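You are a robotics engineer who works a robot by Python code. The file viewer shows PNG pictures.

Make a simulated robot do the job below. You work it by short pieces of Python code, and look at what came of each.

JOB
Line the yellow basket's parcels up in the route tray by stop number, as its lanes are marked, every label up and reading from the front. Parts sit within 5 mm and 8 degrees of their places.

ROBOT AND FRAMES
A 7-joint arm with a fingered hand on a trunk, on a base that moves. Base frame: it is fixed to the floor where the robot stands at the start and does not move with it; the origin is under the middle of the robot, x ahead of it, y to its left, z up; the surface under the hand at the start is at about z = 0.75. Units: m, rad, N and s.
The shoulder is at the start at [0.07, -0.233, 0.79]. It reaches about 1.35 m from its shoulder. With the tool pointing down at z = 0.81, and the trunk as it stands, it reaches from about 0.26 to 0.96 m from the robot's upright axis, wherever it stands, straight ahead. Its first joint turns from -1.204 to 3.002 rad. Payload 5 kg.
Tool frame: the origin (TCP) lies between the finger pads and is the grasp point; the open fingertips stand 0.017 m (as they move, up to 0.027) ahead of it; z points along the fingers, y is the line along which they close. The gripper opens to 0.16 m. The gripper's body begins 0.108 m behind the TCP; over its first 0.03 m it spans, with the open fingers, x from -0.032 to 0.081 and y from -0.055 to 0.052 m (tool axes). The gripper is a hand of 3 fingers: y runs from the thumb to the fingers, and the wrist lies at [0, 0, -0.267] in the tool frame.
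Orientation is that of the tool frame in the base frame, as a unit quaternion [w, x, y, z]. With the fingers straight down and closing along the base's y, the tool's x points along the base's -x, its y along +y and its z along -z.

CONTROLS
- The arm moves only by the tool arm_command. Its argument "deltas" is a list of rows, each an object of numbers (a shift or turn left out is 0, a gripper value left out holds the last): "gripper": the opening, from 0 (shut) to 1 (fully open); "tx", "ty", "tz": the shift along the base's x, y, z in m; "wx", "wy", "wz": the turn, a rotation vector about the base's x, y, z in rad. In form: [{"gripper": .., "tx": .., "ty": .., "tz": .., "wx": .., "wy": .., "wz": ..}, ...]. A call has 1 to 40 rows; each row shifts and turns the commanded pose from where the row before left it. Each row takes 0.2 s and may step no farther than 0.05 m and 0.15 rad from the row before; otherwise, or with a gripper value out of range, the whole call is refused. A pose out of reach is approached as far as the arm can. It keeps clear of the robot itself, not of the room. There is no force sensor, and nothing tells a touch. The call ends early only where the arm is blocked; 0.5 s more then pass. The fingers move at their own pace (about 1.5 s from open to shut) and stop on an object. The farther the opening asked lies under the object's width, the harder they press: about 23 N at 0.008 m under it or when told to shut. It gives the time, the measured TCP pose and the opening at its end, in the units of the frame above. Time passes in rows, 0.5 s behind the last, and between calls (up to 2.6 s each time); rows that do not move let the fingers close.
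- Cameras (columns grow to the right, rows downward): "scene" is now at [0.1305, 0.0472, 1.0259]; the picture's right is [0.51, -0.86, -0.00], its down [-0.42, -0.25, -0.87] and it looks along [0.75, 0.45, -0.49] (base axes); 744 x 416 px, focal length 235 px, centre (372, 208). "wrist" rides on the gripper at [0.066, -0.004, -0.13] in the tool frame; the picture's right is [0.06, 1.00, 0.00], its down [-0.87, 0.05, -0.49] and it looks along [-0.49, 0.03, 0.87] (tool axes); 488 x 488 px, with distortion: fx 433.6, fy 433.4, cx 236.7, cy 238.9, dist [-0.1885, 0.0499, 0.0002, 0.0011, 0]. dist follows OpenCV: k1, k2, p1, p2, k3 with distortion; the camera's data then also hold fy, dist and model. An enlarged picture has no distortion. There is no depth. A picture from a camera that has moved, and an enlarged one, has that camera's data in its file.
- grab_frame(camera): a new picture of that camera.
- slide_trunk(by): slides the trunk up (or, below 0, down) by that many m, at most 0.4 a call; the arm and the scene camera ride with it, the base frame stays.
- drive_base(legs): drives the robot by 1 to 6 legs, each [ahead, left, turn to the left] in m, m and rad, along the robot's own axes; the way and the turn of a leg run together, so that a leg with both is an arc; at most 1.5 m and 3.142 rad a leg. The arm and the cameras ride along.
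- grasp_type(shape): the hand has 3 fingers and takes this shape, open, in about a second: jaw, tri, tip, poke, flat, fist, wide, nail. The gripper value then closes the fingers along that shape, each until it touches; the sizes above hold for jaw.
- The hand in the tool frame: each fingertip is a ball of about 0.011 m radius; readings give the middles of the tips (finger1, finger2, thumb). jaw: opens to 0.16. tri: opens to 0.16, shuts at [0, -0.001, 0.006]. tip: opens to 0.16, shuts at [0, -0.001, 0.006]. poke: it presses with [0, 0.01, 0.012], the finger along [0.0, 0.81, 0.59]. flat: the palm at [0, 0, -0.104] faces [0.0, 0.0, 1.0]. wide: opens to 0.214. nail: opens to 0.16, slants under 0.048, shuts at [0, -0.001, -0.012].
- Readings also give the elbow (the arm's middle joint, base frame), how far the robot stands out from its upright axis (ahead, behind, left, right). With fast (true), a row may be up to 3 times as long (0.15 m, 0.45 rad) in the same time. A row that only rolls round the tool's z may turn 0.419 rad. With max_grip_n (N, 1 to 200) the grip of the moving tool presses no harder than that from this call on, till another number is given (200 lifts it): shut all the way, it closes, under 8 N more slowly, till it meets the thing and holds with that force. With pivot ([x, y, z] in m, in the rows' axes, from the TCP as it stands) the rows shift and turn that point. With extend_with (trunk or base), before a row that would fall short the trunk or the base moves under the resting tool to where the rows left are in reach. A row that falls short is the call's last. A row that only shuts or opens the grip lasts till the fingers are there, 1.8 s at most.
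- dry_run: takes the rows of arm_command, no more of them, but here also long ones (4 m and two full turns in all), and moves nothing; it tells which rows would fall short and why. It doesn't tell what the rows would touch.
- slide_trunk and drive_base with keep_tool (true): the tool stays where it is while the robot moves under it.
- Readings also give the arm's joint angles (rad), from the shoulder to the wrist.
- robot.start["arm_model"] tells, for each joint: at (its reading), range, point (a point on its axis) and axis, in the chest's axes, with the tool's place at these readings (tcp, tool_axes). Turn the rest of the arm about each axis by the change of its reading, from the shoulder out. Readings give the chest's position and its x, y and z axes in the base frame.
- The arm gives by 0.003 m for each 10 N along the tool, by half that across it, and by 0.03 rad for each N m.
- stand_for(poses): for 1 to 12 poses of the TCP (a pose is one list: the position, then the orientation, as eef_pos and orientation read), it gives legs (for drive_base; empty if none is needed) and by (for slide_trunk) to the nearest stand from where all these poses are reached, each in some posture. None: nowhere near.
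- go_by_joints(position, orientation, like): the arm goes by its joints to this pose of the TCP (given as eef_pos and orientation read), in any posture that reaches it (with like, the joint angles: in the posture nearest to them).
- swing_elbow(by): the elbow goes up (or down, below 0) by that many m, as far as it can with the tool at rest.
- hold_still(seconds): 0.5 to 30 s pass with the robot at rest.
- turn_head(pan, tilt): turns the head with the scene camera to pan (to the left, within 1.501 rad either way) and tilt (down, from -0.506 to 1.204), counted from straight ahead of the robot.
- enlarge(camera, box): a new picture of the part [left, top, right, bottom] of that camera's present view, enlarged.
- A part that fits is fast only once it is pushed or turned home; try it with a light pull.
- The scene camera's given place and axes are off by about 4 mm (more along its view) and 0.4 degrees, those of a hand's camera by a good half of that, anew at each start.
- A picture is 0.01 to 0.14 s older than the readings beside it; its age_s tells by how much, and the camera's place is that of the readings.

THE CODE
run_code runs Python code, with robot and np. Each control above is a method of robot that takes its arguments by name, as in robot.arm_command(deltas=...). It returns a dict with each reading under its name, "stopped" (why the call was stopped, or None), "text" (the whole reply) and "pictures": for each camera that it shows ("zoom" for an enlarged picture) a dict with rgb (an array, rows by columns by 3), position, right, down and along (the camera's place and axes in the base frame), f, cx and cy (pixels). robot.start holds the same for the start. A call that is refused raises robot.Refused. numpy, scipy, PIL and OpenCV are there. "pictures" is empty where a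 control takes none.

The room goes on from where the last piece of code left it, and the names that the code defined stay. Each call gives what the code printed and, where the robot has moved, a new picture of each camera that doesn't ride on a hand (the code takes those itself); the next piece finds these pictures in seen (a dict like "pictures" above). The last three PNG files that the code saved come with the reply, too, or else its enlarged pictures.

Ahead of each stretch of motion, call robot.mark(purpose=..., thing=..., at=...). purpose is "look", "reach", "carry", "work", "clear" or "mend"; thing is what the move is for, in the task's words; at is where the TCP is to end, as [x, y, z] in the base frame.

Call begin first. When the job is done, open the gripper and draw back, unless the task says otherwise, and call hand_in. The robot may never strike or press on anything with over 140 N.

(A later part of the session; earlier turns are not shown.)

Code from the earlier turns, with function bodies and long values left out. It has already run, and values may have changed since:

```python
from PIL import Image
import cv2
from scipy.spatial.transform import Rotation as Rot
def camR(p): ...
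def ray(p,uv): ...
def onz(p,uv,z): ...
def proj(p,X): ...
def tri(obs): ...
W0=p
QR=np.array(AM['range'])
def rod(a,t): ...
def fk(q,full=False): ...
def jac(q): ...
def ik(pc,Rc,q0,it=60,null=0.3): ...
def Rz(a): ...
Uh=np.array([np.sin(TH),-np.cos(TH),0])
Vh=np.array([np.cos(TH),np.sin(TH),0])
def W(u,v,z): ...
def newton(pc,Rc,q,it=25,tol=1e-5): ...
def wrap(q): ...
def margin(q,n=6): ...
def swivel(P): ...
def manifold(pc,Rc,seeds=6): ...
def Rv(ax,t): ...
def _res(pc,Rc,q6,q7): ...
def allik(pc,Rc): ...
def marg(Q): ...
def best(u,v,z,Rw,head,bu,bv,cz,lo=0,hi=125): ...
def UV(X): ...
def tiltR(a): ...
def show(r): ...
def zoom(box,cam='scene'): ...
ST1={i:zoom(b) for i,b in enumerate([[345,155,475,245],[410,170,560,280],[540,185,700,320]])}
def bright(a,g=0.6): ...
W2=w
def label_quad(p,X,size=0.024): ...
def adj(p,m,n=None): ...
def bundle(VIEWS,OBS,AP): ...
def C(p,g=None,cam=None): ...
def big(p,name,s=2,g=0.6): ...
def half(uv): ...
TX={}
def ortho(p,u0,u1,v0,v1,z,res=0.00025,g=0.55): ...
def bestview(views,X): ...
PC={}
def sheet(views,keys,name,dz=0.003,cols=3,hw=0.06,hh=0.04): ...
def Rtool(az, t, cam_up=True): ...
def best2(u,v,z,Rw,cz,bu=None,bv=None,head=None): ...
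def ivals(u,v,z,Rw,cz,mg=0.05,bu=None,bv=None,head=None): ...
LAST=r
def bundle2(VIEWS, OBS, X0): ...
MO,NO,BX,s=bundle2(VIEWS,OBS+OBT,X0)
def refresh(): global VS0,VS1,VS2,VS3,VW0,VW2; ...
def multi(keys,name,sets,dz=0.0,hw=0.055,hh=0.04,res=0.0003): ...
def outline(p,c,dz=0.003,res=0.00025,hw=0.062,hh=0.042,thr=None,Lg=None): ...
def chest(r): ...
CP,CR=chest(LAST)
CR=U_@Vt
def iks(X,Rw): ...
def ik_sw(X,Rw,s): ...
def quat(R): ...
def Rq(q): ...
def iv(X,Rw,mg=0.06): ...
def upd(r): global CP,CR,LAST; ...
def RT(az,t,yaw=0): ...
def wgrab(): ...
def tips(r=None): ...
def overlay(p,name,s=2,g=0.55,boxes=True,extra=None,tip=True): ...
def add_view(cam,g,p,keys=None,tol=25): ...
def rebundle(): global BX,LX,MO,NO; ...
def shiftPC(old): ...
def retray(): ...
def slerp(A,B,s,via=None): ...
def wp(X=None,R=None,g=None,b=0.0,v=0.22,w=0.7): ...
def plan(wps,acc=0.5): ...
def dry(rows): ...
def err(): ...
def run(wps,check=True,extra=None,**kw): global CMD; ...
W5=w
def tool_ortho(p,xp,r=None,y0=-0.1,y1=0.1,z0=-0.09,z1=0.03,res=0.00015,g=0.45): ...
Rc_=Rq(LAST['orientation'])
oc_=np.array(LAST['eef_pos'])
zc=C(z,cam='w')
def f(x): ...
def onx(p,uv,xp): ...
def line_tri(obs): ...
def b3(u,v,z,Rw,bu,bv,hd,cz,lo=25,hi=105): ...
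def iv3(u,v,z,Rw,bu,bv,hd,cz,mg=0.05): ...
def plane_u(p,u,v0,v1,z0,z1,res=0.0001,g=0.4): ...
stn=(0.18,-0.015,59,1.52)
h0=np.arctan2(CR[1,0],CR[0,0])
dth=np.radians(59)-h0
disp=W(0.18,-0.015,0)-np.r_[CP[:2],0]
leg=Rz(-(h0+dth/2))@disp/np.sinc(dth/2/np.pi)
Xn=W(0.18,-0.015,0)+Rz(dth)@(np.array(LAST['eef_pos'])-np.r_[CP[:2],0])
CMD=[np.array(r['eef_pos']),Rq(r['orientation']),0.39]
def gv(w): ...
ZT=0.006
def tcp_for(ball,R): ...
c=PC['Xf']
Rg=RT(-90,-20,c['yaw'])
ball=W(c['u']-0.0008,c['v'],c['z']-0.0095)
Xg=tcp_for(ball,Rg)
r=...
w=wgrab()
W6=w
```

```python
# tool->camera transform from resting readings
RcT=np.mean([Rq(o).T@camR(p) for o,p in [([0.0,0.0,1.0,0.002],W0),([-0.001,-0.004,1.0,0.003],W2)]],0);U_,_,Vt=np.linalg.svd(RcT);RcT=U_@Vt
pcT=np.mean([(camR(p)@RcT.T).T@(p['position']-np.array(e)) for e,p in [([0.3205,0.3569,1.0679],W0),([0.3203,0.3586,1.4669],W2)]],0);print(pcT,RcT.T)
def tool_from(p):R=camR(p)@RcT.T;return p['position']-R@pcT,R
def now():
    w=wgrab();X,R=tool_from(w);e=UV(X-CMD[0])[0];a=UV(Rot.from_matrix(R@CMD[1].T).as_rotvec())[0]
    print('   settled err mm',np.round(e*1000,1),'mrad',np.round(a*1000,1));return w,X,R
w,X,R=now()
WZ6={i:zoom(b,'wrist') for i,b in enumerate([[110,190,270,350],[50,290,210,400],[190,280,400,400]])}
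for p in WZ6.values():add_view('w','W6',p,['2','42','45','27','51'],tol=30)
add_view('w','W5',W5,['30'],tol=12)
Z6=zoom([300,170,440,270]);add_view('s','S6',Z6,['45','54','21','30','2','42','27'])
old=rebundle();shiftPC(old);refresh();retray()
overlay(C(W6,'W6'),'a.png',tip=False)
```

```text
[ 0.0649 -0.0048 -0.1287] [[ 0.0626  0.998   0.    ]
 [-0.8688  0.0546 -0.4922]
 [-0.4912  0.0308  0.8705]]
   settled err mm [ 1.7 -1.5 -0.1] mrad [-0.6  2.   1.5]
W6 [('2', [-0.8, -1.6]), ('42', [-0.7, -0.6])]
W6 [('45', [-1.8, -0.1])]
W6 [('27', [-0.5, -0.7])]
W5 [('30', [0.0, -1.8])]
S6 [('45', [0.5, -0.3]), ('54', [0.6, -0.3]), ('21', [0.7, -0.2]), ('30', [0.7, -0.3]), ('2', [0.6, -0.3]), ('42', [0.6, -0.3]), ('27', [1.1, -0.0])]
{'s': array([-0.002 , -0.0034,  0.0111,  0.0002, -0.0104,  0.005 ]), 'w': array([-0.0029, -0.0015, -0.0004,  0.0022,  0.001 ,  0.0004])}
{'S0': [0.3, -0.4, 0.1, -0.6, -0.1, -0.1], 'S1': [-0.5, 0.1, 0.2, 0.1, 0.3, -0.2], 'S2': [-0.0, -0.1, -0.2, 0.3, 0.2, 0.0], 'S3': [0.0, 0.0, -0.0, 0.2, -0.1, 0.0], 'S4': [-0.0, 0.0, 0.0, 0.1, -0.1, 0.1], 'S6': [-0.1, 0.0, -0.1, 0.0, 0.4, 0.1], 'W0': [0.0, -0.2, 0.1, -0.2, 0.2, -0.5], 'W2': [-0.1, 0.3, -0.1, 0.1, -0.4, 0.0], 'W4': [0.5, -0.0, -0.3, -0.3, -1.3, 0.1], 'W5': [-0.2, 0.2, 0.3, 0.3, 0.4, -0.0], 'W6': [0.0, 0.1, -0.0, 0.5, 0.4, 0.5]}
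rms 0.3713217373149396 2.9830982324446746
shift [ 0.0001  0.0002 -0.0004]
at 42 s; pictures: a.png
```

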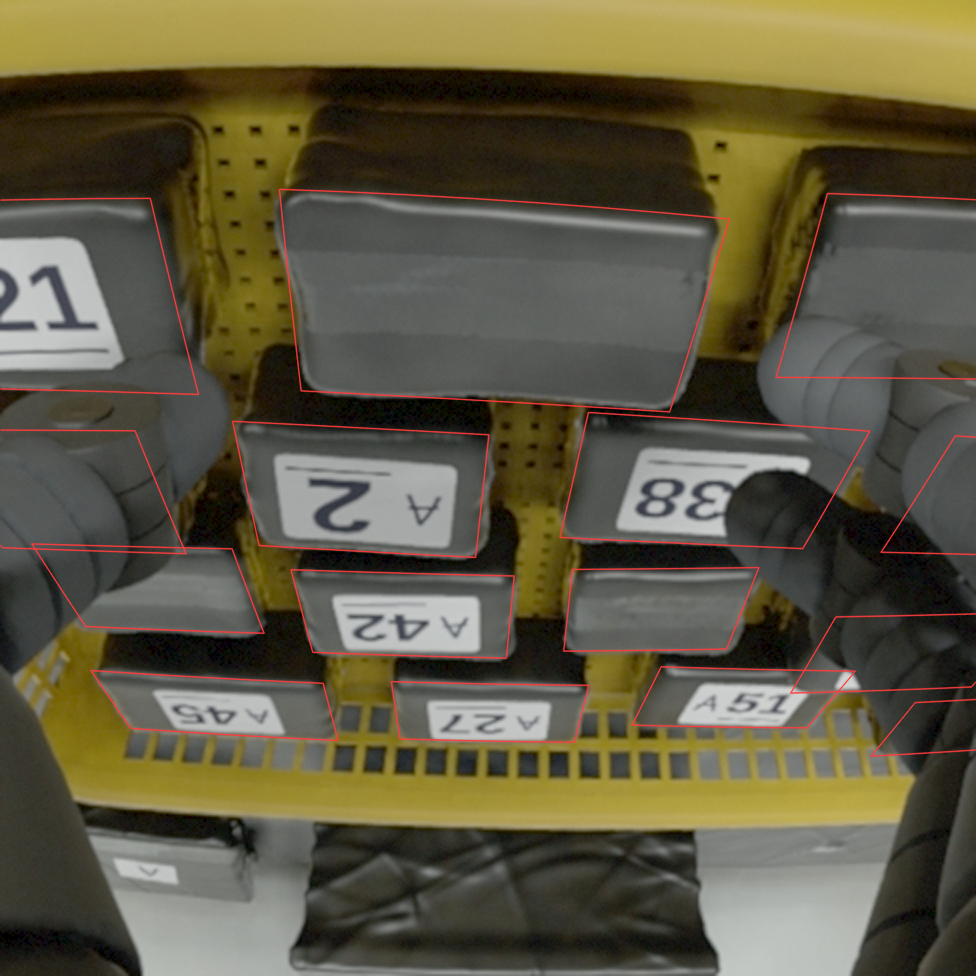

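```python
def rebase():
    # take the measured place as the commanded one
    CMD[0]=np.array(LAST['eef_pos'])
rebase()
c=PC['Xf'];ball=W(c['u']-0.0003,c['v'],c['z']-0.0095);Xg=tcp_for(ball,Rg)
r=run([wp(Xg+np.array([0,0,0.022]),v=0.08)]);print(r['fingertips']);print(UV(tips()))
w,X,R=now();overlay(C(w,cam='w'),'a.png')
```

```text
stop None | uvz [-0.0132  0.4611  0.8144] w 0.0915 q [ 1.365  0.002 -2.248  1.927 -1.239 -0.7    2.3  ] sw 69 t 43.2
    joints allow a turn about the tool's z of : [0.698, -5.411]
   err mm [-0.6  0.6 -0.5] mrad [0.4 1.1 3.7]
[[0.0156, 0.0559, 0.0065], [-0.0148, 0.0567, 0.006], [0.0002, -0.0582, 0.0056]]
[[-0.0694  0.4502  0.803 ]
 [-0.0694  0.4786  0.8139]
 [ 0.0451  0.4613  0.809 ]]
   settled err mm [-0.7 -1.7  0.3] mrad [0.1 2.1 3.6]
at 43 s; pictures: scene, a.png
```

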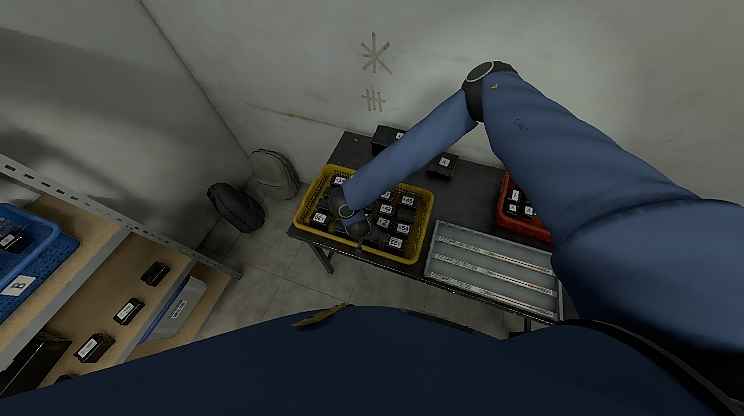

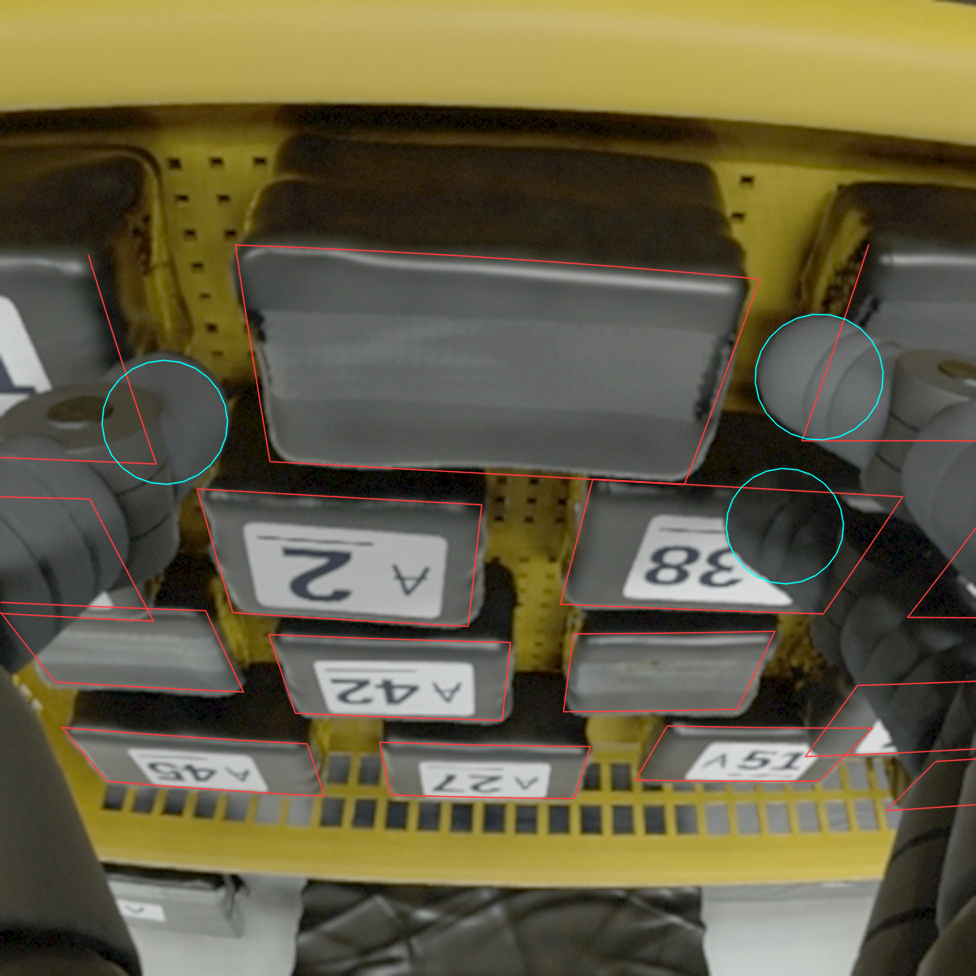

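```python
Xg2=Xg-0.0004*Uh
r=run([wp(Xg2,v=0.05)]);print(r['fingertips'])
r=upd(robot.arm_command(deltas=[dict(gripper=0)],max_grip_n=12));CMD[2]=0;print(r['fingertips']);print(UV(tips()));err()
w=wgrab();overlay(C(w,cam='w'),'a.png')
```

```text
stop None | uvz [-0.0134  0.4617  0.7915] w 0.0915 q [ 1.342 -0.003 -2.269  1.89  -1.204 -0.714  2.269] sw 69 t 44.4
    joints allow a turn about the tool's z of : [0.873, -5.411]
   err mm [-0.5  1.2 -1.4] mrad [0.4 1.1 3.7]
[[0.0156, 0.0559, 0.0065], [-0.0148, 0.0567, 0.006], [0.0002, -0.0582, 0.0056]]
stop None | uvz [-0.0135  0.4618  0.7916] w 0.0827 q [ 1.342 -0.002 -2.269  1.89  -1.203 -0.714  2.267] sw 69 t 45.4
    joints allow a turn about the tool's z of : [0.873, -5.411]
[[0.0137, 0.0519, 0.0066], [-0.0148, 0.052, 0.006], [-0.0003, -0.0538, 0.0052]]
[[-0.0657  0.4526  0.7808]
 [-0.0651  0.4791  0.7911]
 [ 0.0403  0.4624  0.7868]]
   err mm [-0.6  1.3 -1.3] mrad [0.4 1.1 3.7]
at 45 s; pictures: scene, a.png
```

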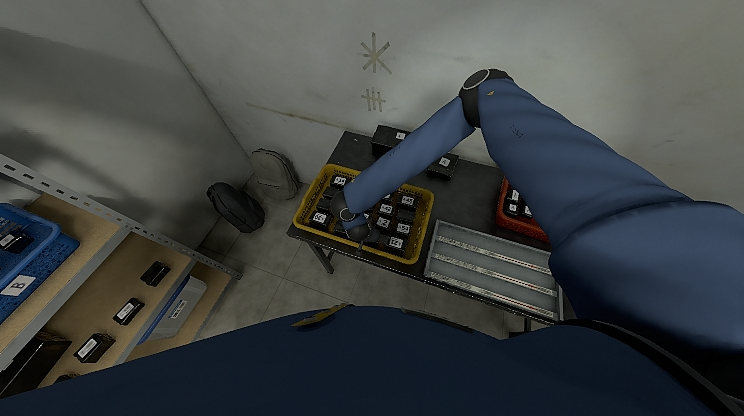

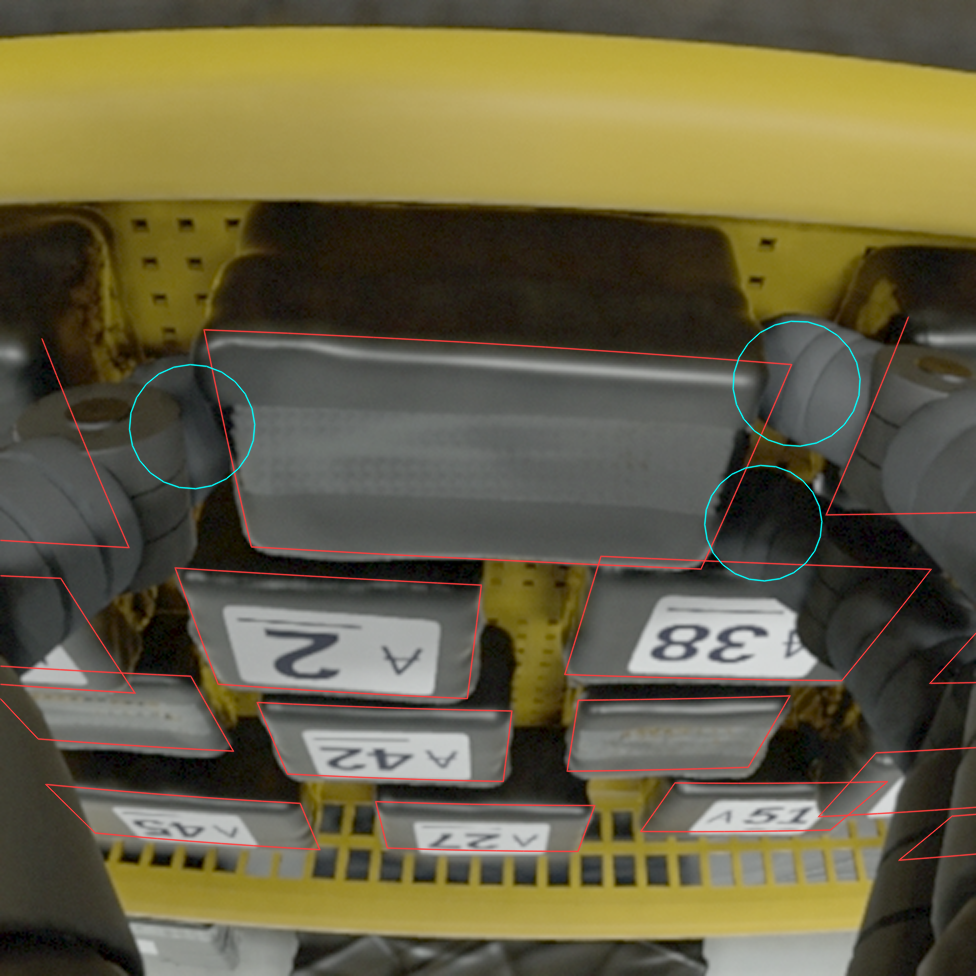

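```python
WH=w
p6=C(W6,'W6');X6,R6=tool_from(W6)
def onx2(p,X,R,uv,xp):
    d=R.T@ray(p,uv)[0];o=R.T@(p['position']-X);return o+d*(xp-o[0])/d[0]
print('caps at 0.0915',onx2(p6,X6,R6,half((966,371)),0.0298),onx2(p6,X6,R6,half((78,412)),0.0148))
ZTAB=0.751;ZB=0.755;ZF=0.7595;ZR=0.772;ZW=0.7825
for k in ['s1Lf','s1Lb','s2Lf','s2Lb','s3Lf','s3Lb','s1Rf','s1Rb','s3Rf','s3Rb','floorBR','floor3R','floor2R','wallBLi','wallFLi','wallBRi','wallBRo','baseFL']:print(k,UV(TX[k]))
def hand_pts(w):
    P=[];yt=w/2+0.011
    of=np.interp(w,[0,0.055,0.063,0.092,0.16],[0.018,0.0155,0.015,0.0125,-0.004]);ot=np.interp(w,[0,0.055,0.063,0.092,0.16],[0.014,0.011,0.0105,0.007,-0.006])
    for nm,x,s,o in [('f1',0.015,1,of),('f2',-0.015,1,of),('th',0,-1,ot)]:
        t=np.array([x,s*yt-0.0006,0.006]);d=np.array([x,s*(yt+o)-0.0006,0.006-np.sqrt(0.0275**2-o*o)])
        m=np.array([x,s*(0.55*(yt+o)+0.45*0.046+0.006),-0.056]);b=np.array([x,s*0.042,-0.104])
        for a in np.linspace(0,1,6):P.append((nm,t+(d-t)*a,0.011))
        for dx in (-0.006,0.006):P.append((nm,d+[dx,0,0],0.0105))
        for a in np.linspace(0.2,1,5):P.append((nm+'m',d+(m-d)*a,0.0135))
        for a in np.linspace(0.2,1,4):P.append((nm+'p',m+(b-m)*a,0.016))
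    for z in (-0.115,-0.135,-0.155):
        for y in (-0.035,0,0.035):
            for x in (-0.014,0.014):P.append(('palm',np.array([x,y,z]),0.021))
    for z,rr in [(-0.19,0.042),(-0.22,0.045),(-0.267,0.052)]:P.append(('wrist',np.array([0,0,z]),rr))
    for y in (-0.015,0.007):P.append(('cam',np.array([0.07,y,-0.135]),0.02))
    return [p[0] for p in P],np.array([p[1] for p in P]),np.array([p[2] for p in P])
TY=dict(u0=0.2480,u1=0.7235,v0=0.4313,k=0.0045)  # inner ends, lane 1 centre at u=0.486, slope dv/du
def lane_v(l,u):return TY['v0']+0.08*(l-1)+TY['k']*(u-0.486)
def world(skip=()):
    B=[('table',0.33,0.69,0.70,0.73,0.34,ZTAB-0.70,0)]
    um=(TY['u0']+TY['u1'])/2;hl=(TY['u1']-TY['u0'])/2;k=TY['k']
    B.append(('trayfloor',um,lane_v(2,um)-0.005,0.74,hl+0.011,0.125,ZF-0.74,k))
    for l in (1,2,3):B.append(('rail%d'%l,um,lane_v(l,um)-0.04,0.74,hl,0.01,ZR-0.74,k))
    B.append(('backwall',um,lane_v(3,um)+0.035,0.74,hl+0.01,0.005,ZW-0.74,k))
    for u in (TY['u0']-0.0055,TY['u1']+0.0055):B.append(('sidewall',u,lane_v(2,u)-0.005,0.74,0.0055,0.125,ZW-0.74,k))
    B.append(('bfloor',-0.077,0.57,0.74,0.25,0.15,ZB-0.74,0))
    for nm,u,v,a,b,t in [('rimF',-0.077,0.395,0.28,0.0095,0.810),('rimB',-0.077,0.744,0.28,0.0095,0.810),('rimL',-0.348,0.57,0.011,0.18,0.822),('rimR',0.194,0.57,0.011,0.18,0.822),
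                       ('wF',-0.077,0.405,0.27,0.008,0.785),('wB',-0.077,0.734,0.27,0.008,0.785),('wL',-0.338,0.57,0.008,0.17,0.785),('wR',0.184,0.57,0.008,0.17,0.785)]:B.append((nm,u,v,0.74,a,b,t-0.74,0))
    B.append(('red',0.68,0.83,0.74,0.25,0.185,0.135,0));B.append(('bigbox',-0.04,0.94,0.74,0.14,0.08,0.15,0));B.append(('smallbox',0.19,0.93,0.74,0.07,0.08,0.07,0))
    for k_,c in PC.items():
        if k_ in skip or c.get('held'):continue
        B.append((k_,c['u'],c['v'],0.74,c.get('a',c['L']/2),c.get('b',0.027),c['z']-0.74,c['yaw']))
    return B
M_UV=np.array([Uh,Vh,[0,0,1.]])
def clear(X,R,w,skip=(),B=None,held=None,top=4):
    nm,P,rad=hand_pts(w)
    if held is not None:
        pc,Rp,dims=held;G=np.array([[i,j,k] for i in np.linspace(-1,1,5) for j in(-1,1) for k in(-1,1)])*(np.array(dims)/2-0.002)
        P=np.r_[P,pc+G@Rp.T];rad=np.r_[rad,np.full(len(G),0.002)];nm=nm+['held']*len(G)
    Pw=(X+P@R.T)@M_UV.T;out=[]
    for n,u,v,z,a,b,h,y in (B or world(skip)):
        d=Pw-[u,v,z];cs,sn=np.cos(y),np.sin(y);Q=np.abs(np.c_[d[:,0]*cs+d[:,1]*sn,-d[:,0]*sn+d[:,1]*cs,d[:,2]])-[a,b,h]
        s=np.linalg.norm(np.maximum(Q,0),axis=1)+np.minimum(Q.max(1),0)-rad;i=s.argmin();out.append((round(float(s[i])*1000,1),n,nm[i]))
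    return sorted(out)[:top]
def pclear(poses,w=None,skip=(),held=None,top=5):
    B=world(skip);best={}
    for i,(X,R,g) in enumerate(poses):
        for d,n,h in clear(X,R,w if w is not None else g*0.16,B=B,held=held,top=8):
            if n not in best or d<best[n][0]:best[n]=(d,n,h,i)
    return sorted(best.values())[:top]
def take(k,H):
    global HELD
    c=PC[k];X=np.array(LAST['eef_pos']);R=Rq(LAST['orientation'])
    Rp=Rz(c['yaw'])@M_UV.T;HELD=(R.T@(W(c['u'],c['v'],c['z']-H/2)-X),R.T@Rp,(c['L'],0.054,H));c['held']=True;c['H']=H
    HELD[0][1]=-0.0008
    print(HELD[0])
PC['Xf']['L']=0.087
take('Xf',PC['Xf']['z']-ZB)
def tcp_to(centre,R):return np.array(centre)-R@HELD[0]
for us,az in [(0.87,0),(0.885,0),(0.885,5)]:
    Rs=Rtool(az,70);Xs=tcp_to(W(us,0.42,ZTAB+0.027),Rs)
    print(us,az,UV(Xs),clear(Xs,Rs,0.084,held=HELD),iv(Xs,Rs),'|',[iv(W(us+0.017,0.42,0.78),Rtool(az+180,t)) for t in (70,75)],[iv(W(us+0.06,0.42,0.81),Rtool(az+180,t)) for t in (70,75)])
print(M_UV@Rs@HELD[1])
```

```text
caps at 0.0915 [ 0.0298  0.0604 -0.0271] [ 0.0148 -0.0589 -0.0242]
s1Lf [[0.2654 0.3825 0.7725]]
s1Lb [[0.2652 0.3993 0.7728]]
s2Lf [[0.265  0.4623 0.7729]]
s2Lb [[0.265  0.4792 0.7725]]
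s3Lf [[0.2647 0.5421 0.7729]]
s3Lb [[0.2648 0.559  0.7726]]
s1Rf [[0.7064 0.384  0.7725]]
s1Rb [[0.7072 0.4012 0.7723]]
s3Rf [[0.7047 0.544  0.773 ]]
s3Rb [[0.706  0.5615 0.7721]]
floorBR [[0.7207 0.6208 0.7603]]
floor3R [[0.7234 0.5427 0.7592]]
floor2R [[0.7234 0.4626 0.7595]]
wallBLi [[0.2486 0.62   0.7812]]
wallFLi [[0.2458 0.3789 0.7837]]
wallBRi [[0.719  0.621  0.7827]]
wallBRo [[0.7343 0.6312 0.7814]]
baseFL [[0.2378 0.3797 0.7518]]
[ 0.0046 -0.0008  0.015 ]
0.87 0 [[0.8543 0.4192 0.7788]] [(-0.2, 'table', 'held'), (2.4, 'sidewall', 'palm'), (16.5, 'rail1', 'palm'), (17.4, 'rail2', 'palm')] 33-85,159-205 | ['11-37', '16-34'] ['12-33', '-']
0.885 0 [[0.8693 0.4192 0.7788]] [(-0.2, 'table', 'held'), (8.4, 'sidewall', 'palm'), (21.3, 'rail1', 'palm'), (22.0, 'rail2', 'palm')] 30-88,155-209 | ['12-34', '19-30'] ['14-31', '-']
0.885 5 [[0.8694 0.4178 0.7788]] [(-0.2, 'table', 'held'), (8.3, 'sidewall', 'palm'), (21.7, 'rail1', 'palm'), (25.6, 'rail2', 'palm')] 15-87,143-202 | ['10-29', '-'] ['14-24', 'none']
[[-0.0883 -0.     -0.9961]
 [ 0.9961  0.0037 -0.0882]
 [ 0.0037 -1.     -0.0003]]
at 45 s; pictures: none, as the robot has not moved
```

```python
pcT=(pcT+np.array([0.066,-0.004,-0.13])*2)/3
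def tool_pt(uv,xp):
    p=dict(W0);p['position']=pcT;p['right'],p['down'],p['along']=RcT.T;p=adj(p,MO['w']);d=ray(p,uv)[0];o=p['position'];return o+d*(xp-o[0])/d[0]
for w_,a,b in [(0.0627,(884,362),(143,411)),(0.0827,(943,368),(98,410)),(0.0915,(966,371),(78,412))]:
    print(w_,w_/2+.011,[tool_pt(half(a),x) for x in (0.0285,0.0298)],[tool_pt(half(b),x) for x in (0.0135,0.0148)])
US=0.88;VS=0.42
Rs=Rtool(0,70);Xs=tcp_to(W(US,VS,ZTAB+0.027),Rs)
def carry_wps(Xs,Rs):
    X0=CMD[0];u0,v0,_=UV(X0)[0]
    return [wp(X0+[0,0,0.03],v=0.08),wp(W(u0,v0+0.01,0.90),b=0.04),wp(W(0.55,0.47,0.91),Rtool(0,0),b=0.05),wp(W(US+0.01,VS+0.01,0.90),Rtool(0,40),b=0.03),wp(Xs+[0,0,0.05],Rs,b=0.01),wp(Xs+[0,0,0.008],v=0.1)]
wps=carry_wps(Xs,Rs);rows,poses=plan(wps);print(len(rows),dry(rows));print(pclear(poses[2:],w=0.084,held=HELD))
for X,R,g in poses[::3]:print(UV(X)[0],iv(X,R))
```

```text
0.0627 0.04235 [array([ 0.0285,  0.052 , -0.0216]), array([ 0.0298,  0.05  , -0.0253])] [array([ 0.0135, -0.0512, -0.0196]), array([ 0.0148, -0.0501, -0.0223])]
0.0827 0.052349999999999994 [array([ 0.0285,  0.0611, -0.0218]), array([ 0.0298,  0.0588, -0.0255])] [array([ 0.0135, -0.0579, -0.02  ]), array([ 0.0148, -0.0567, -0.0226])]
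0.0915 0.056749999999999995 [array([ 0.0285,  0.0646, -0.0222]), array([ 0.0298,  0.0622, -0.0258])] [array([ 0.0135, -0.0606, -0.0209]), array([ 0.0148, -0.0593, -0.0235])]
32 row 28, 29 (row 28: joint 3, 5 at its end (1 is at the shoulder); short by 0.019 m and 0.14 rad; another posture of the arm reaches the last pose; with extend_with the robot looks for a place from which the rows are in reach)
[(7.8, 'table', 'held', 29), (13.6, 'sidewall', 'palm', 29), (20.5, '2', 'held', 0), (21.4, '38', 'held', 0), (26.4, '21', 'held', 0)]
[-0.0129  0.4605  0.8021] 49-80,116-181
[-0.0117  0.4672  0.8745] 43-73,116-188
[0.0985 0.4704 0.902 ] 45-57,65-65,73-74,106-209
[0.2274 0.4703 0.9043] 49-52,62-73,82-87,113-113,123-125,133-133,140-203
[0.3562 0.4702 0.9066] 54-60,73-75,91-91,145-145,154-154,162-162,170-170,177-177,185-185,192-192,199-199
[0.485  0.4701 0.9088] 58-69,77-88
[0.6135 0.4625 0.9081] 3-24,31-31,38-38,46-51,62-64,72-80
[0.7415 0.4475 0.9044] 6-69,102-191
[0.8692 0.4323 0.8998] 18-59,84-157,200-228
[0.8722 0.4225 0.8508] 26-112,162-209
[0.8643 0.4192 0.7963] 33-85,158-206
at 45 s; pictures: scene
```

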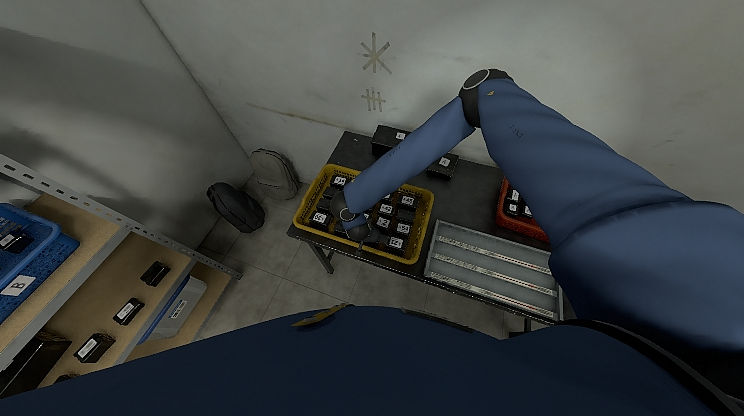

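```python
Xr=tool_from(W5);pn=dict(zc);Rcam=camR(zc);rel=Rcam.T@(oc_+Rc_@np.array([0.0298,0.0579,-0.0167])-zc['position'])
p=dict(W0);p['position']=pcT;p['right'],p['down'],p['along']=RcT.T;p=adj(p,MO['w']);print('cap by pair',p['position']+camR(p)@rel)
def listq(X,R,step=12):
    Q,E,sw=iks(X,R);m=marg(Q);ok=(m>-0.02)&(sw<230);Q,sw,m,E=Q[ok],sw[ok],m[ok],E[ok];o=np.argsort(sw);last=-99
    for i in o:
        if sw[i]-last>=step:print('   sw %3.0f m %.2f'%(sw[i],m[i]),np.round(Q[i],2),'E',np.round(UV(E[i])[0],2));last=sw[i]
for t in (0,30,45,58,70):
    print(t);listq(Xs+[0,0,0.05],Rtool(0,t),18)
print('left');listq(W(US+0.017,VS,0.78),Rtool(180,72),6);print('left up');listq(W(US+0.017,VS,0.85),Rtool(180,72),6)
```

```text
cap by pair [ 0.0268  0.0572 -0.0163]
0
   sw   3 m 0.10 [ 2.32  1.21  2.47  1.86 -0.04 -0.04 -1.02] E [0.86 0.4  1.61]
   sw  22 m -0.01 [ 2.98  1.37  2.08  1.85 -0.33 -0.07 -1.18] E [0.91 0.29 1.59]
   sw  43 m 0.47 [ 1.15  1.78 -2.1   1.84 -0.63 -0.13 -1.34] E [0.94 0.18 1.53]
   sw  61 m 0.11 [ 1.78  1.93 -2.46  1.82 -0.9  -0.23 -1.47] E [0.94 0.09 1.45]
   sw  81 m 0.07 [ 2.1   2.12 -2.5   1.79 -1.17 -0.36 -1.58] E [0.92 0.03 1.35]
   sw  99 m 0.05 [ 2.33  2.3  -2.44  1.76 -1.41 -0.51 -1.67] E [ 0.87 -0.    1.25]
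   sw 149 m -0.02 [-0.28  0.28  0.82  1.8   1.07 -2.02  1.6 ] E [0.59 0.04 1.  ]
   sw 167 m 0.08 [-0.12  0.12  1.07  1.84  0.48 -1.93  1.88] E [0.49 0.09 0.97]
   sw 186 m 0.09 [ 0.08  0.04  1.36  1.85 -0.21 -1.91  2.25] E [0.43 0.18 0.96]
   sw 205 m 0.03 [ 0.31  0.05  1.64  1.82 -0.87 -1.98  2.59] E [0.4  0.29 0.98]
30
   sw  20 m -0.02 [-1.17  1.88 -0.11  1.98 -0.68 -0.66 -0.72] E [0.86 0.42 1.55]
   sw  40 m 0.18 [-0.97  1.62 -0.06  1.96 -0.9  -0.75 -0.89] E [0.91 0.3  1.5 ]
   sw  60 m 0.19 [-0.96  1.34  0.18  1.95 -1.13 -0.87 -1.05] E [0.93 0.18 1.42]
   sw  78 m 0.14 [-0.84  1.1   0.3   1.93 -1.32 -0.99 -1.18] E [0.91 0.1  1.33]
   sw 117 m 0.01 [-0.54  0.5   0.31  1.91  1.46 -1.64  1.88] E [ 0.71 -0.03  1.08]
   sw 135 m 0.45 [-0.5   0.23  0.77  1.99 -0.39 -1.56 -3.09] E [ 0.59 -0.08  1.03]
   sw 154 m -0.01 [-0.28  0.19  1.01  1.91 -1.48 -1.64 -2.33] E [0.55 0.02 0.99]
   sw 189 m -0.01 [ 0.1  -0.05  1.02  1.91  1.48 -1.09  0.81] E [0.37 0.18 0.96]
   sw 208 m 0.19 [ 0.32 -0.14  1.28  1.93  1.28 -0.96  0.69] E [0.3  0.28 0.99]
   sw 227 m 0.24 [ 0.57 -0.16  1.55  1.95  1.08 -0.84  0.55] E [0.25 0.39 1.04]
45
   sw  33 m 0.02 [ 1.38  1.28 -2.55  1.93 -1.23 -0.87 -0.37] E [0.85 0.42 1.45]
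   sw  53 m 0.01 [ 0.3   1.39 -1.24  1.9  -1.46 -1.02 -0.5 ] E [0.9  0.31 1.39]
   sw  72 m 0.25 [-0.69  0.93 -0.14  1.93  1.21 -1.65  2.78] E [0.86 0.05 1.23]
   sw  90 m 0.37 [-0.78  0.72  0.27  1.98  0.04 -1.59 -2.72] E [ 0.82 -0.05  1.2 ]
   sw 108 m 0.39 [-0.66  0.6   0.46  1.95 -0.91 -1.62 -2.07] E [ 0.77 -0.05  1.14]
   sw 159 m 0.00 [-0.26  0.09  0.56  1.9   1.46 -1.02  1.4 ] E [0.48 0.02 0.97]
   sw 180 m 0.22 [-0.1  -0.09  0.8   1.92  1.25 -0.88  1.28] E [0.37 0.08 0.96]
   sw 199 m 0.17 [ 0.11 -0.23  1.07  1.94  1.04 -0.76  1.15] E [0.27 0.16 0.97]
   sw 219 m 0.10 [ 0.37 -0.3   1.38  1.96  0.81 -0.66  1.  ] E [0.2  0.27 1.01]
58
   sw  27 m 0.04 [ 0.23  1.28 -1.55  1.85  1.43 -1.92 -3.07] E [0.88 0.29 1.33]
   sw  45 m 0.21 [-0.45  1.21 -0.66  1.9   0.9  -1.8  -2.83] E [0.9  0.18 1.31]
   sw  64 m 0.26 [-0.7   1.06 -0.18  1.93  0.24 -1.75 -2.46] E [0.89 0.09 1.28]
   sw  82 m 0.25 [-0.71  0.89  0.08  1.92 -0.44 -1.76 -2.07] E [0.86 0.03 1.23]
   sw 101 m 0.18 [-0.61  0.71  0.25  1.88 -1.06 -1.83 -1.73] E [0.8  0.01 1.15]
   sw 155 m 0.01 [-0.31  0.11  0.42  1.84  1.46 -0.78  1.58] E [ 0.49 -0.    0.98]
   sw 174 m 0.23 [-0.19 -0.08  0.65  1.87  1.23 -0.64  1.49] E [0.38 0.03 0.96]
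   sw 192 m 0.17 [-0.03 -0.23  0.9   1.89  1.01 -0.53  1.39] E [0.29 0.09 0.96]
   sw 212 m 0.05 [ 0.19 -0.35  1.21  1.91  0.76 -0.42  1.26] E [0.2  0.18 0.99]
70
   sw  24 m -0.02 [ 0.44  1.25 -1.8   1.8   1.05 -2.02 -2.67] E [0.86 0.33 1.32]
   sw  43 m 0.03 [ 2.94  1.91  2.2   1.84  0.52 -1.94 -2.41] E [0.89 0.23 1.3 ]
   sw  61 m 0.09 [-0.51  1.11 -0.42  1.85 -0.03 -1.91 -2.12] E [0.89 0.15 1.27]
   sw  80 m 0.07 [-0.57  0.93 -0.13  1.84 -0.58 -1.94 -1.83] E [0.86 0.08 1.21]
   sw  98 m -0.02 [-0.54  0.74  0.08  1.8  -1.07 -2.03 -1.6 ] E [0.8  0.04 1.14]
   sw 156 m -0.00 [-0.31  0.1   0.35  1.75  1.47 -0.54  1.69] E [ 0.49 -0.    0.98]
   sw 174 m 0.24 [-0.22 -0.08  0.59  1.78  1.23 -0.39  1.61] E [0.38 0.02 0.96]
   sw 195 m 0.14 [-0.04 -0.27  0.89  1.81  0.95 -0.24  1.49] E [0.27 0.08 0.97]
   sw 214 m 0.02 [ 0.17 -0.38  1.2   1.83  0.68 -0.14  1.36] E [0.19 0.16 0.99]
left
   sw  10 m -0.01 [ 0.29  1.05 -1.75  0.36 -0.74  2.02  1.13] E [0.82 0.31 1.22]
   sw  16 m 0.11 [ 0.23  1.12 -1.57  0.47 -0.58  1.9   1.31] E [0.84 0.3  1.24]
   sw  22 m 0.21 [ 0.06  1.17 -1.29  0.59 -0.21  1.79  1.7 ] E [0.86 0.27 1.27]
   sw  29 m 0.17 [-0.12  1.11 -1.    0.53  0.43  1.84  2.36] E [0.86 0.23 1.24]
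   sw  35 m 0.06 [-0.12  1.03 -0.88  0.42  0.67  1.95  2.62] E [0.84 0.22 1.2 ]
left up
   sw   5 m -0.02 [ 0.51  1.2  -2.03  0.62 -1.02  2.02  0.81] E [0.85 0.34 1.3 ]
   sw  12 m 0.08 [ 0.44  1.24 -1.85  0.67 -0.94  1.92  0.94] E [0.86 0.33 1.32]
   sw  18 m 0.18 [ 0.31  1.29 -1.63  0.73 -0.79  1.83  1.13] E [0.88 0.31 1.33]
   sw  24 m 0.30 [-0.05  1.34 -1.16  0.84 -0.35  1.71  1.6 ] E [0.9  0.26 1.35]
   sw  30 m 0.21 [-0.37  1.21 -0.73  0.76  0.72  1.79  2.67] E [0.9 0.2 1.3]
   sw  36 m 0.12 [-0.36  1.15 -0.64  0.69  0.89  1.89  2.88] E [0.89 0.19 1.27]
   sw  43 m 0.03 [-0.35  1.1  -0.55  0.64  0.99  1.98  3.02] E [0.87 0.18 1.25]
at 45 s; pictures: none, as the robot has not moved
```

```python
def simq(poses,q0,sub=2,Wt=None,verbose=False):
    q=np.array(q0,float);out=[];Xp,Rp=None,None
    for X,R,g in poses:
        pc=CR.T@(X-CP);Rc=CR.T@R
        for it in range(12):
            p,Rt,P,A,J=jac(q);e=np.r_[pc-p,Rot.from_matrix(Rc@Rt.T).as_rotvec()]
            if np.linalg.norm(e)<1e-4:break
            e*=min(1,0.05/np.linalg.norm(e))
            free=np.ones(7)
            for _ in range(4):
                Jf=J*free;dq=Jf.T@np.linalg.solve(Jf@Jf.T+1e-5*np.eye(6),e)
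                bad=((q+dq>QR[:,1])|(q+dq<QR[:,0]))&(free>0)
                if not bad.any():break
                free[bad]=0
            q=q+dq
        p,Rt,P,A=fk(q,True);out.append((q.copy(),swivel(P),np.linalg.norm(pc-p)+.2*np.linalg.norm(Rot.from_matrix(Rc@Rt.T).as_rotvec())))
    return out
qa=np.array([1.384,0.318,-2.15,2.011,-0.672,-0.375,-0.222]);qb=np.array([1.403,-0.007,-2.234,1.983,-1.281,-0.675,2.367])
pa,Ra=fk(qa);pb,Rb=fk(qb);ps=[(CP+CR@(pa+(pb-pa)*s),CR@slerp(Ra,Rb,s),0) for s in np.linspace(0,1,20)]
print(simq(ps,qa)[-1])
o=simq(poses,LAST['joint angles'])
for i in range(0,len(o),3):print(i,np.round(o[i][0],2),'%.0f %.3f'%o[i][1:])
def variants(X0):
    u0,v0,_=UV(X0)[0]
    for zc_,vm,tm in [(0.88,0.45,0),(0.87,0.45,20),(0.87,0.40,25),(0.86,0.5,25),(0.86,0.42,10)]:
        for ue,te in [(US+0.01,40),(US+0.03,35),(US-0.05,50)]:
            wps=[wp(X0+[0,0,0.03],v=0.08),wp(W(u0,v0+0.01,0.885),b=0.04),wp(W(0.55,vm,zc_),Rtool(0,tm),b=0.05),wp(W(ue,VS,zc_-0.01),Rtool(0,te),b=0.03),wp(Xs+[0,0,0.04],Rs,b=0.01),wp(Xs+[0,0,0.008],v=0.1)]
            rows,poses=plan(wps);print(zc_,vm,tm,ue,te,len(rows),str(dry(rows))[:90])
variants(CMD[0])
```

```text
(array([ 1.2622,  0.0902, -2.063 ,  1.9662, -1.4659, -0.7616,  2.3155]), np.float64(82.02061617355119), np.float64(1.2064300836468172e-06))
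0 [ 1.35 -0.01 -2.26  1.9  -1.22 -0.7   2.29] 69 0.000
3 [ 1.45  0.01 -2.2   2.01 -1.3  -0.63  2.37] 69 0.000
6 [ 1.51  0.24 -2.26  2.23 -1.17 -0.72  1.94] 64 0.000
9 [ 1.55  0.58 -2.37  2.34 -0.93 -0.76  1.19] 58 0.000
12 [ 1.62  0.95 -2.48  2.37 -0.77 -0.66  0.38] 53 0.000
15 [ 1.75  1.27 -2.56  2.31 -0.83 -0.49 -0.3 ] 54 0.000
18 [ 1.82  1.48 -2.56  2.24 -1.05 -0.5  -0.64] 59 0.000
21 [ 1.8   1.56 -2.56  2.17 -1.23 -0.67 -0.67] 58 0.000
24 [ 1.71  1.58 -2.57  2.04 -1.3  -0.86 -0.69] 52 0.000
27 [ 1.22  1.05 -2.57  1.76 -1.46 -0.82 -0.03] 24 0.042
30 [ 1.02  0.83 -2.57  1.49 -1.46 -0.7   0.06] 15 0.069
0.88 0.45 0 0.89 40 31 row 28, 29 (row 28: joint 3, 5 at its end (1 is at the shoulder); short by 0.015 m and 0.1
0.88 0.45 0 0.91 35 32 row 29, 30 (row 29: joint 3, 5 at its end (1 is at the shoulder); short by 0.014 m and 0.1
0.88 0.45 0 0.83 50 28 row 24, 25, 26 (row 24: joint 3, 5 at its end (1 is at the shoulder); short by 0.021 m and
0.87 0.45 20 0.89 40 31 row 28, 29 (row 28: joint 3, 5 at its end (1 is at the shoulder); short by 0.013 m and 0.1
0.87 0.45 20 0.91 35 32 row 29, 30 (row 29: joint 3, 5 at its end (1 is at the shoulder); short by 0.012 m and 0.1
0.87 0.45 20 0.83 50 29 row 25, 26, 27 (row 25: joint 3, 5 at its end (1 is at the shoulder); short by 0.018 m and
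0.87 0.4 25 0.89 40 31 row 28, 29 (row 28: joint 3, 5 at its end (1 is at the shoulder); short by 0.013 m and 0.1
0.87 0.4 25 0.91 35 32 row 29, 30 (row 29: joint 3, 5 at its end (1 is at the shoulder); short by 0.012 m and 0.1
0.87 0.4 25 0.83 50 29 row 25, 26, 27 (row 25: joint 3, 5 at its end (1 is at the shoulder); short by 0.018 m and
0.86 0.5 25 0.89 40 31 row 28, 29 (row 28: joint 3, 5 at its end (1 is at the shoulder); short by 0.01 m and 0.14
0.86 0.5 25 0.91 35 32 row 29, 30 (row 29: joint 3, 5 at its end (1 is at the shoulder); short by 0.01 m and 0.12
0.86 0.5 25 0.83 50 29 row 25, 26, 27 (row 25: joint 3, 5 at its end (1 is at the shoulder); short by 0.014 m and
0.86 0.42 10 0.89 40 31 row 28, 29 (row 28: joint 3, 5 at its end (1 is at the shoulder); short by 0.01 m and 0.14
0.86 0.42 10 0.91 35 32 row 29, 30 (row 29: joint 3, 5 at its end (1 is at the shoulder); short by 0.01 m and 0.12
0.86 0.42 10 0.83 50 28 row 24, 25, 26 (row 24: joint 3, 5 at its end (1 is at the shoulder); short by 0.01 m and
at 45 s; pictures: scene
```

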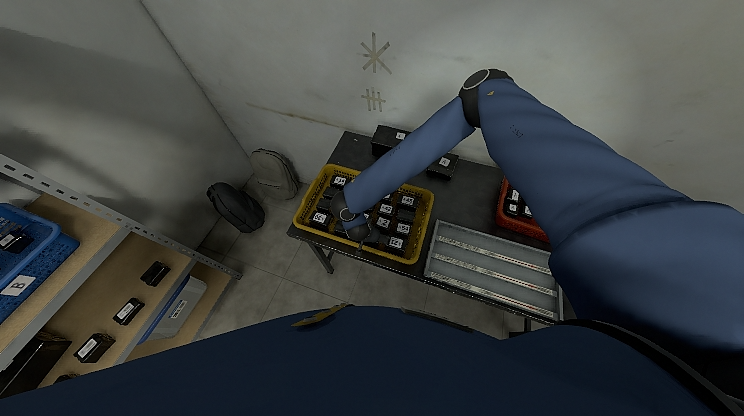

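```python
def solveq(X,R,s,q2max=1.5,near=None):
    Q,E,sw=iks(X,R);m=np.minimum(marg(Q),(3.0-np.abs(Q[:,6]))+0.05);ok=(m>0.03)&(Q[:,1]<q2max)
    if not ok.any():return None
    i=np.nonzero(ok)[0];cost=np.abs(sw[i]-s)/30-np.minimum(m[i],0.25)*4
    if near is not None:cost=cost+0.3*np.abs(Q[i]-near).max(1)
    k=i[cost.argmin()];return Q[k],sw[k],m[k]
def jpath(qa,qb,n=25):
    out=[]
    for s in np.linspace(0,1,n):
        p,R=fk(np.array(qa)+(np.array(qb)-qa)*s);out.append((CP+CR@p,CR@R,CMD[2]))
    return out
def showpath(ps,k=3):
    for X,R,g in ps[::k]:print('  ',UV(X)[0],'z',UV(R[:,2])[0].round(2),'x',UV(R[:,0])[0].round(2))
u0,v0,_=UV(CMD[0])[0];Xl=W(u0,v0+0.005,0.90)
ql=solveq(Xl,CMD[1],69);qs=solveq(Xs+[0,0,0.07],Rs,62);print(ql,qs)
ps=jpath(ql[0],qs[0]);showpath(ps);print(pclear(ps,w=0.084,held=HELD))
```

```text
(array([ 1.5661, -0.0602, -2.2723,  2.0595, -1.2124, -0.5591,  2.4347]), np.float64(60.46512601900551), np.float64(0.25367105214870533)) (array([-0.5523,  1.1194, -0.3687,  1.8944, -0.0161, -1.9289, -2.1468]), np.float64(61.36288023572889), np.float64(0.07824013182405709))
   [-0.0131  0.4671  0.901 ] z [ 0.01  0.34 -0.94] x [-0.03 -0.94 -0.34]
   [-0.1151  0.368   0.8774] z [-0.28  0.14 -0.95] x [ 0.21 -0.96 -0.2 ]
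   [-0.1687  0.3623  0.8803] z [-0.46  0.12 -0.88] x [ 0.31 -0.91 -0.29]
   [-0.1405  0.4246  0.8557] z [-0.47  0.25 -0.84] x [ 0.34 -0.83 -0.44]
   [-0.016   0.497   0.7935] z [-0.28  0.39 -0.88] x [ 0.46 -0.75 -0.48]
   [0.1903 0.5308 0.7264] z [ 0.06  0.43 -0.9 ] x [ 0.67 -0.69 -0.28]
   [0.4385 0.5127 0.7013] z [ 0.44  0.34 -0.83] x [ 0.78 -0.6   0.17]
   [0.6776 0.4641 0.7451] z [ 0.76  0.17 -0.63] x [ 0.64 -0.38  0.67]
   [0.8647 0.4198 0.8493] z [ 0.94  0.   -0.34] x [ 0.34 -0.    0.94]
[(-64.0, 'table', 'f2m', 17), (-34.9, 'trayfloor', 'f1p', 18), (-32.7, '21', 'f1m', 14), (-27.9, 'bfloor', 'f2m', 15), (-26.4, '54', 'th', 13)]
at 45 s; pictures: none, as the robot has not moved
```

```python
def jstats(qa,qb,w=0.084,held=None):
    ps=jpath(qa,qb,21);P=np.array([p[0] for p in ps]);a,b=P[0],P[-1];d=(b-a)/np.linalg.norm(b-a)
    dev=np.linalg.norm((P-a)-np.outer((P-a)@d,d),axis=1).max();sink=min(a[2],b[2])-P[:,2].min();ln=np.linalg.norm(np.diff(P,axis=0),axis=1).sum()
    return dict(dev=round(dev,3),sink=round(sink,3),len=round(ln,3),clr=pclear(ps,w=w,held=held,top=1)[0],dq=round(np.abs(np.array(qb)-qa).max(),2))
X0=CMD[0];q0=np.array(LAST['joint angles'])
for um,vm,zm,tm in [(0.35,0.47,0.92,0),(0.5,0.47,0.92,0),(0.65,0.46,0.92,0),(0.75,0.45,0.92,0),(0.8,0.44,0.91,25),(0.86,0.43,0.90,35)]:
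    rows,poses=plan([wp(X0+[0,0,0.03],v=0.08),wp(W(u0,v0+0.01,0.89),b=0.04),wp(W(um,vm,zm),Rtool(0,tm))]);o=simq(poses,q0)[-1]
    print(um,tm,np.round(o[0],2),'%.0f'%o[1],jstats(o[0],qs[0],held=HELD))
print('low elbow test')
for s in (80,88):
    Xm=W(0.25,0.47,0.885);qm=solveq(Xm,Rtool(-30,0),s);sv=CMD;CMD=[Xm,Rtool(-30,0),0]
    rows,poses=plan([wp(W(0.55,0.45,0.87),Rtool(0,10),b=0.05),wp(W(US+0.01,VS,0.86),Rtool(0,40),b=0.03),wp(Xs+[0,0,0.04],Rs,b=0.01),wp(Xs+[0,0,0.008],v=0.1)]);CMD=sv
    o=simq(poses,qm[0]);print(qm)
    for i in list(range(0,len(o),4))+[-1]:print('  ',i,np.round(o[i][0],2),'%.0f %.3f'%o[i][1:])
```

```text
0.35 0 [ 1.71  0.84 -2.51  2.34 -0.85 -0.47 -0.03] 52 {'dev': np.float64(0.181), 'sink': np.float64(0.081), 'len': np.float64(0.933), 'clr': (-40.6, 'table', 'held', 14), 'dq': np.float64(2.26)}
0.5 0 [ 1.8   1.29 -2.56  2.31 -0.9  -0.44 -0.47] 56 {'dev': np.float64(0.187), 'sink': np.float64(0.045), 'len': np.float64(0.682), 'clr': (-41.8, 'red', 'th', 11), 'dq': np.float64(2.35)}
0.65 0 [ 1.88  1.73 -2.47  2.2  -1.1  -0.38 -0.91] 69 {'dev': np.float64(0.228), 'sink': np.float64(0.008), 'len': np.float64(0.594), 'clr': (-40.4, 'red', 'held', 15), 'dq': np.float64(2.43)}
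0.75 0 [ 1.8   1.9  -2.31  2.08 -1.14 -0.31 -1.17] 72 {'dev': np.float64(0.254), 'sink': np.float64(0.002), 'len': np.float64(0.662), 'clr': (-28.5, 'red', 'held', 16), 'dq': np.float64(2.36)}
0.8 25 [ 1.82  1.7  -2.52  2.12 -1.28 -0.72 -0.82] 62 {'dev': np.float64(0.217), 'sink': np.float64(0.007), 'len': np.float64(0.564), 'clr': (-35.4, 'red', 'held', 14), 'dq': np.float64(2.37)}
0.86 35 [ 1.73  1.63 -2.55  2.05 -1.28 -0.84 -0.74] 54 {'dev': np.float64(0.244), 'sink': np.float64(0.013), 'len': np.float64(0.533), 'clr': (-42.8, 'red', 'held', 12), 'dq': np.float64(2.28)}
low elbow test
(array([ 1.3575,  0.7583, -2.0592,  2.2405, -1.1411, -0.5108,  0.6283]), np.float64(72.0864292226668), np.float64(0.2727506516724225))
   0 [ 1.36  0.77 -2.07  2.24 -1.14 -0.51  0.6 ] 72 0.000
   4 [ 1.38  1.04 -2.16  2.28 -1.12 -0.55  0.09] 64 0.000
   8 [ 1.4   1.32 -2.25  2.23 -1.11 -0.63 -0.44] 56 0.000
   12 [ 1.39  1.45 -2.31  2.11 -1.2  -0.77 -0.57] 50 0.000
   16 [ 1.27  1.31 -2.4   1.92 -1.37 -0.91 -0.32] 37 0.000
   20 [ 0.94  0.91 -2.41  1.41 -1.44 -0.79 -0.07] 19 0.104
   -1 [ 0.93  0.89 -2.41  1.4  -1.44 -0.79 -0.07] 19 0.098
(array([ 1.1972,  0.8055, -1.8445,  2.2344, -1.2861, -0.54  ,  0.6065]), np.float64(81.1144850388228), np.float64(0.18001991374272097))
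   0 [ 1.2   0.82 -1.85  2.24 -1.28 -0.54  0.58] 81 0.000
   4 [ 1.19  1.09 -1.91  2.27 -1.24 -0.57  0.08] 71 0.000
   8 [ 1.17  1.35 -1.97  2.23 -1.18 -0.64 -0.45] 61 0.000
   12 [ 1.13  1.47 -2.02  2.11 -1.23 -0.78 -0.58] 53 0.000
   16 [ 1.05  1.35 -2.11  1.91 -1.44 -0.95 -0.34] 42 0.000
   20 [ 1.    0.85 -2.54  1.46 -1.44 -0.72  0.02] 15 0.084
   -1 [ 0.99  0.83 -2.54  1.45 -1.44 -0.71  0.02] 15 0.077
at 45 s; pictures: none, as the robot has not moved
```

```python
def sim_from(q,X,R,wps,every=3,pr=True):
    global CMD
    sv=CMD;CMD=[X,R,0];rows,poses=plan(wps);CMD=sv;o=simq(poses,q)
    if pr:
        for i in list(range(0,len(o),every))+[len(o)-1]:print('  ',i,UV(poses[i][0])[0].round(2),np.round(o[i][0],2),'%.0f %.3f'%o[i][1:])
    return o,poses
for s in (45,62,80):
    Q,E,sw=iks(Xs,Rs);ok=(marg(Q)>0.02)&(Q[:,1]<1.5);k=np.nonzero(ok)[0][np.abs(sw[ok]-s).argmin()];print('start',Q[k],sw[k])
    sim_from(Q[k],Xs,Rs,[wp(Xs+[0,0,0.04],b=0.01),wp(W(US+0.01,VS,0.87),Rtool(0,40),b=0.03),wp(W(0.55,0.45,0.88),Rtool(0,0),b=0.05),wp(W(0.2,0.47,0.89),Rtool(-40,-10),b=0.05),wp(W(0,0.47,0.89),Rtool(-90,-20))])
```

```text
start [-0.1681  1.16   -0.9735  1.7331  0.4849 -1.886  -2.3824] 44.67693579030394
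   0 [0.86 0.42 0.79] [-0.17  1.17 -0.97  1.75  0.49 -1.9  -2.39] 44 0.000
   3 [0.88 0.42 0.85] [-0.72  1.11 -0.25  1.94  0.79 -1.73 -2.91] 56 0.000
   6 [0.83 0.43 0.87] [-0.54  0.27  0.69  2.09 -0.38 -1.66 -3.  ] 132 0.000
   9 [0.7  0.44 0.88] [ 0.27 -0.24  1.46  2.15 -1.46 -1.97 -3.  ] -153 0.003
   12 [0.57 0.45 0.88] [ 0.28 -0.37  1.36  2.08 -1.28 -1.97 -3.  ] -144 0.078
   15 [0.44 0.46 0.88] [-0.14 -0.37  0.67  2.29 -0.42 -1.97 -3.  ] -159 0.027
   18 [0.31 0.46 0.89] [-0.23 -0.4   0.43  2.33 -0.4  -1.92 -2.56] -152 0.000
   21 [0.19 0.47 0.89] [-0.29 -0.31  0.13  2.29 -0.5  -1.85 -1.89] -153 0.000
   24 [0.1  0.47 0.89] [-0.23 -0.01 -0.28  2.23 -0.58 -1.79 -0.92] -173 0.000
   27 [0.01 0.47 0.89] [ 0.    0.14 -0.65  2.11 -0.58 -1.86 -0.13] 171 0.000
   28 [0.   0.47 0.89] [ 0.03  0.14 -0.68  2.1  -0.57 -1.87 -0.07] 170 0.000
start [-0.4078  1.0613 -0.5288  1.7464 -0.0902 -1.8678 -2.042 ] 61.83496347103359
   0 [0.86 0.42 0.79] [-0.43  1.07 -0.51  1.77 -0.08 -1.88 -2.05] 62 0.000
   3 [0.88 0.42 0.85] [-0.81  0.94  0.07  1.97  0.08 -1.69 -2.49] 74 0.000
   6 [0.83 0.43 0.87] [-0.52  0.26  0.71  2.09 -0.44 -1.66 -2.96] 133 0.000
   9 [0.7  0.44 0.88] [ 0.13 -0.22  1.3   2.14 -1.29 -1.92 -2.97] -163 0.014
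   12 [0.57 0.45 0.88] [ 0.25 -0.31  1.35  2.01 -1.29 -1.92 -2.97] -149 0.105
   15 [0.44 0.46 0.88] [-0.13 -0.38  0.68  2.29 -0.45 -1.97 -2.97] -158 0.032
   18 [0.31 0.46 0.89] [-0.23 -0.4   0.43  2.33 -0.4  -1.92 -2.57] -153 0.000
   21 [0.19 0.47 0.89] [-0.29 -0.31  0.12  2.29 -0.5  -1.85 -1.89] -153 0.000
   24 [0.1  0.47 0.89] [-0.23 -0.01 -0.28  2.23 -0.58 -1.79 -0.92] -174 0.000
   27 [0.01 0.47 0.89] [ 0.01  0.14 -0.66  2.11 -0.57 -1.86 -0.13] 171 0.000
   28 [0.   0.47 0.89] [ 0.03  0.14 -0.69  2.1  -0.57 -1.87 -0.07] 170 0.000
start [-0.4757  0.9134 -0.2374  1.7205 -0.6699 -1.9048 -1.7017] 79.59241247699805
   0 [0.86 0.42 0.79] [-0.49  0.91 -0.21  1.74 -0.67 -1.92 -1.72] 80 0.000
   3 [0.88 0.42 0.85] [-0.73  0.78  0.28  1.95 -0.68 -1.72 -2.04] 93 0.000
   6 [0.83 0.43 0.87] [-0.42  0.19  0.84  2.07 -0.84 -1.69 -2.75] 144 0.000
   9 [0.7  0.44 0.88] [ 0.27 -0.24  1.46  2.15 -1.46 -1.97 -3.  ] -153 0.003
   12 [0.57 0.45 0.88] [ 0.28 -0.37  1.36  2.08 -1.28 -1.97 -3.  ] -144 0.078
   15 [0.44 0.46 0.88] [-0.14 -0.37  0.67  2.29 -0.42 -1.97 -3.  ] -159 0.027
   18 [0.31 0.46 0.89] [-0.24 -0.4   0.43  2.33 -0.39 -1.92 -2.57] -153 0.000
   21 [0.19 0.47 0.89] [-0.29 -0.31  0.12  2.29 -0.49 -1.85 -1.89] -153 0.000
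   24 [0.1  0.47 0.89] [-0.23 -0.01 -0.28  2.23 -0.57 -1.79 -0.92] -174 0.000
   27 [0.01 0.47 0.89] [ 0.01  0.14 -0.66  2.11 -0.57 -1.86 -0.14] 170 0.000
   28 [0.   0.47 0.89] [ 0.03  0.14 -0.69  2.1  -0.56 -1.87 -0.07] 169 0.000
at 45 s; pictures: none, as the robot has not moved
```

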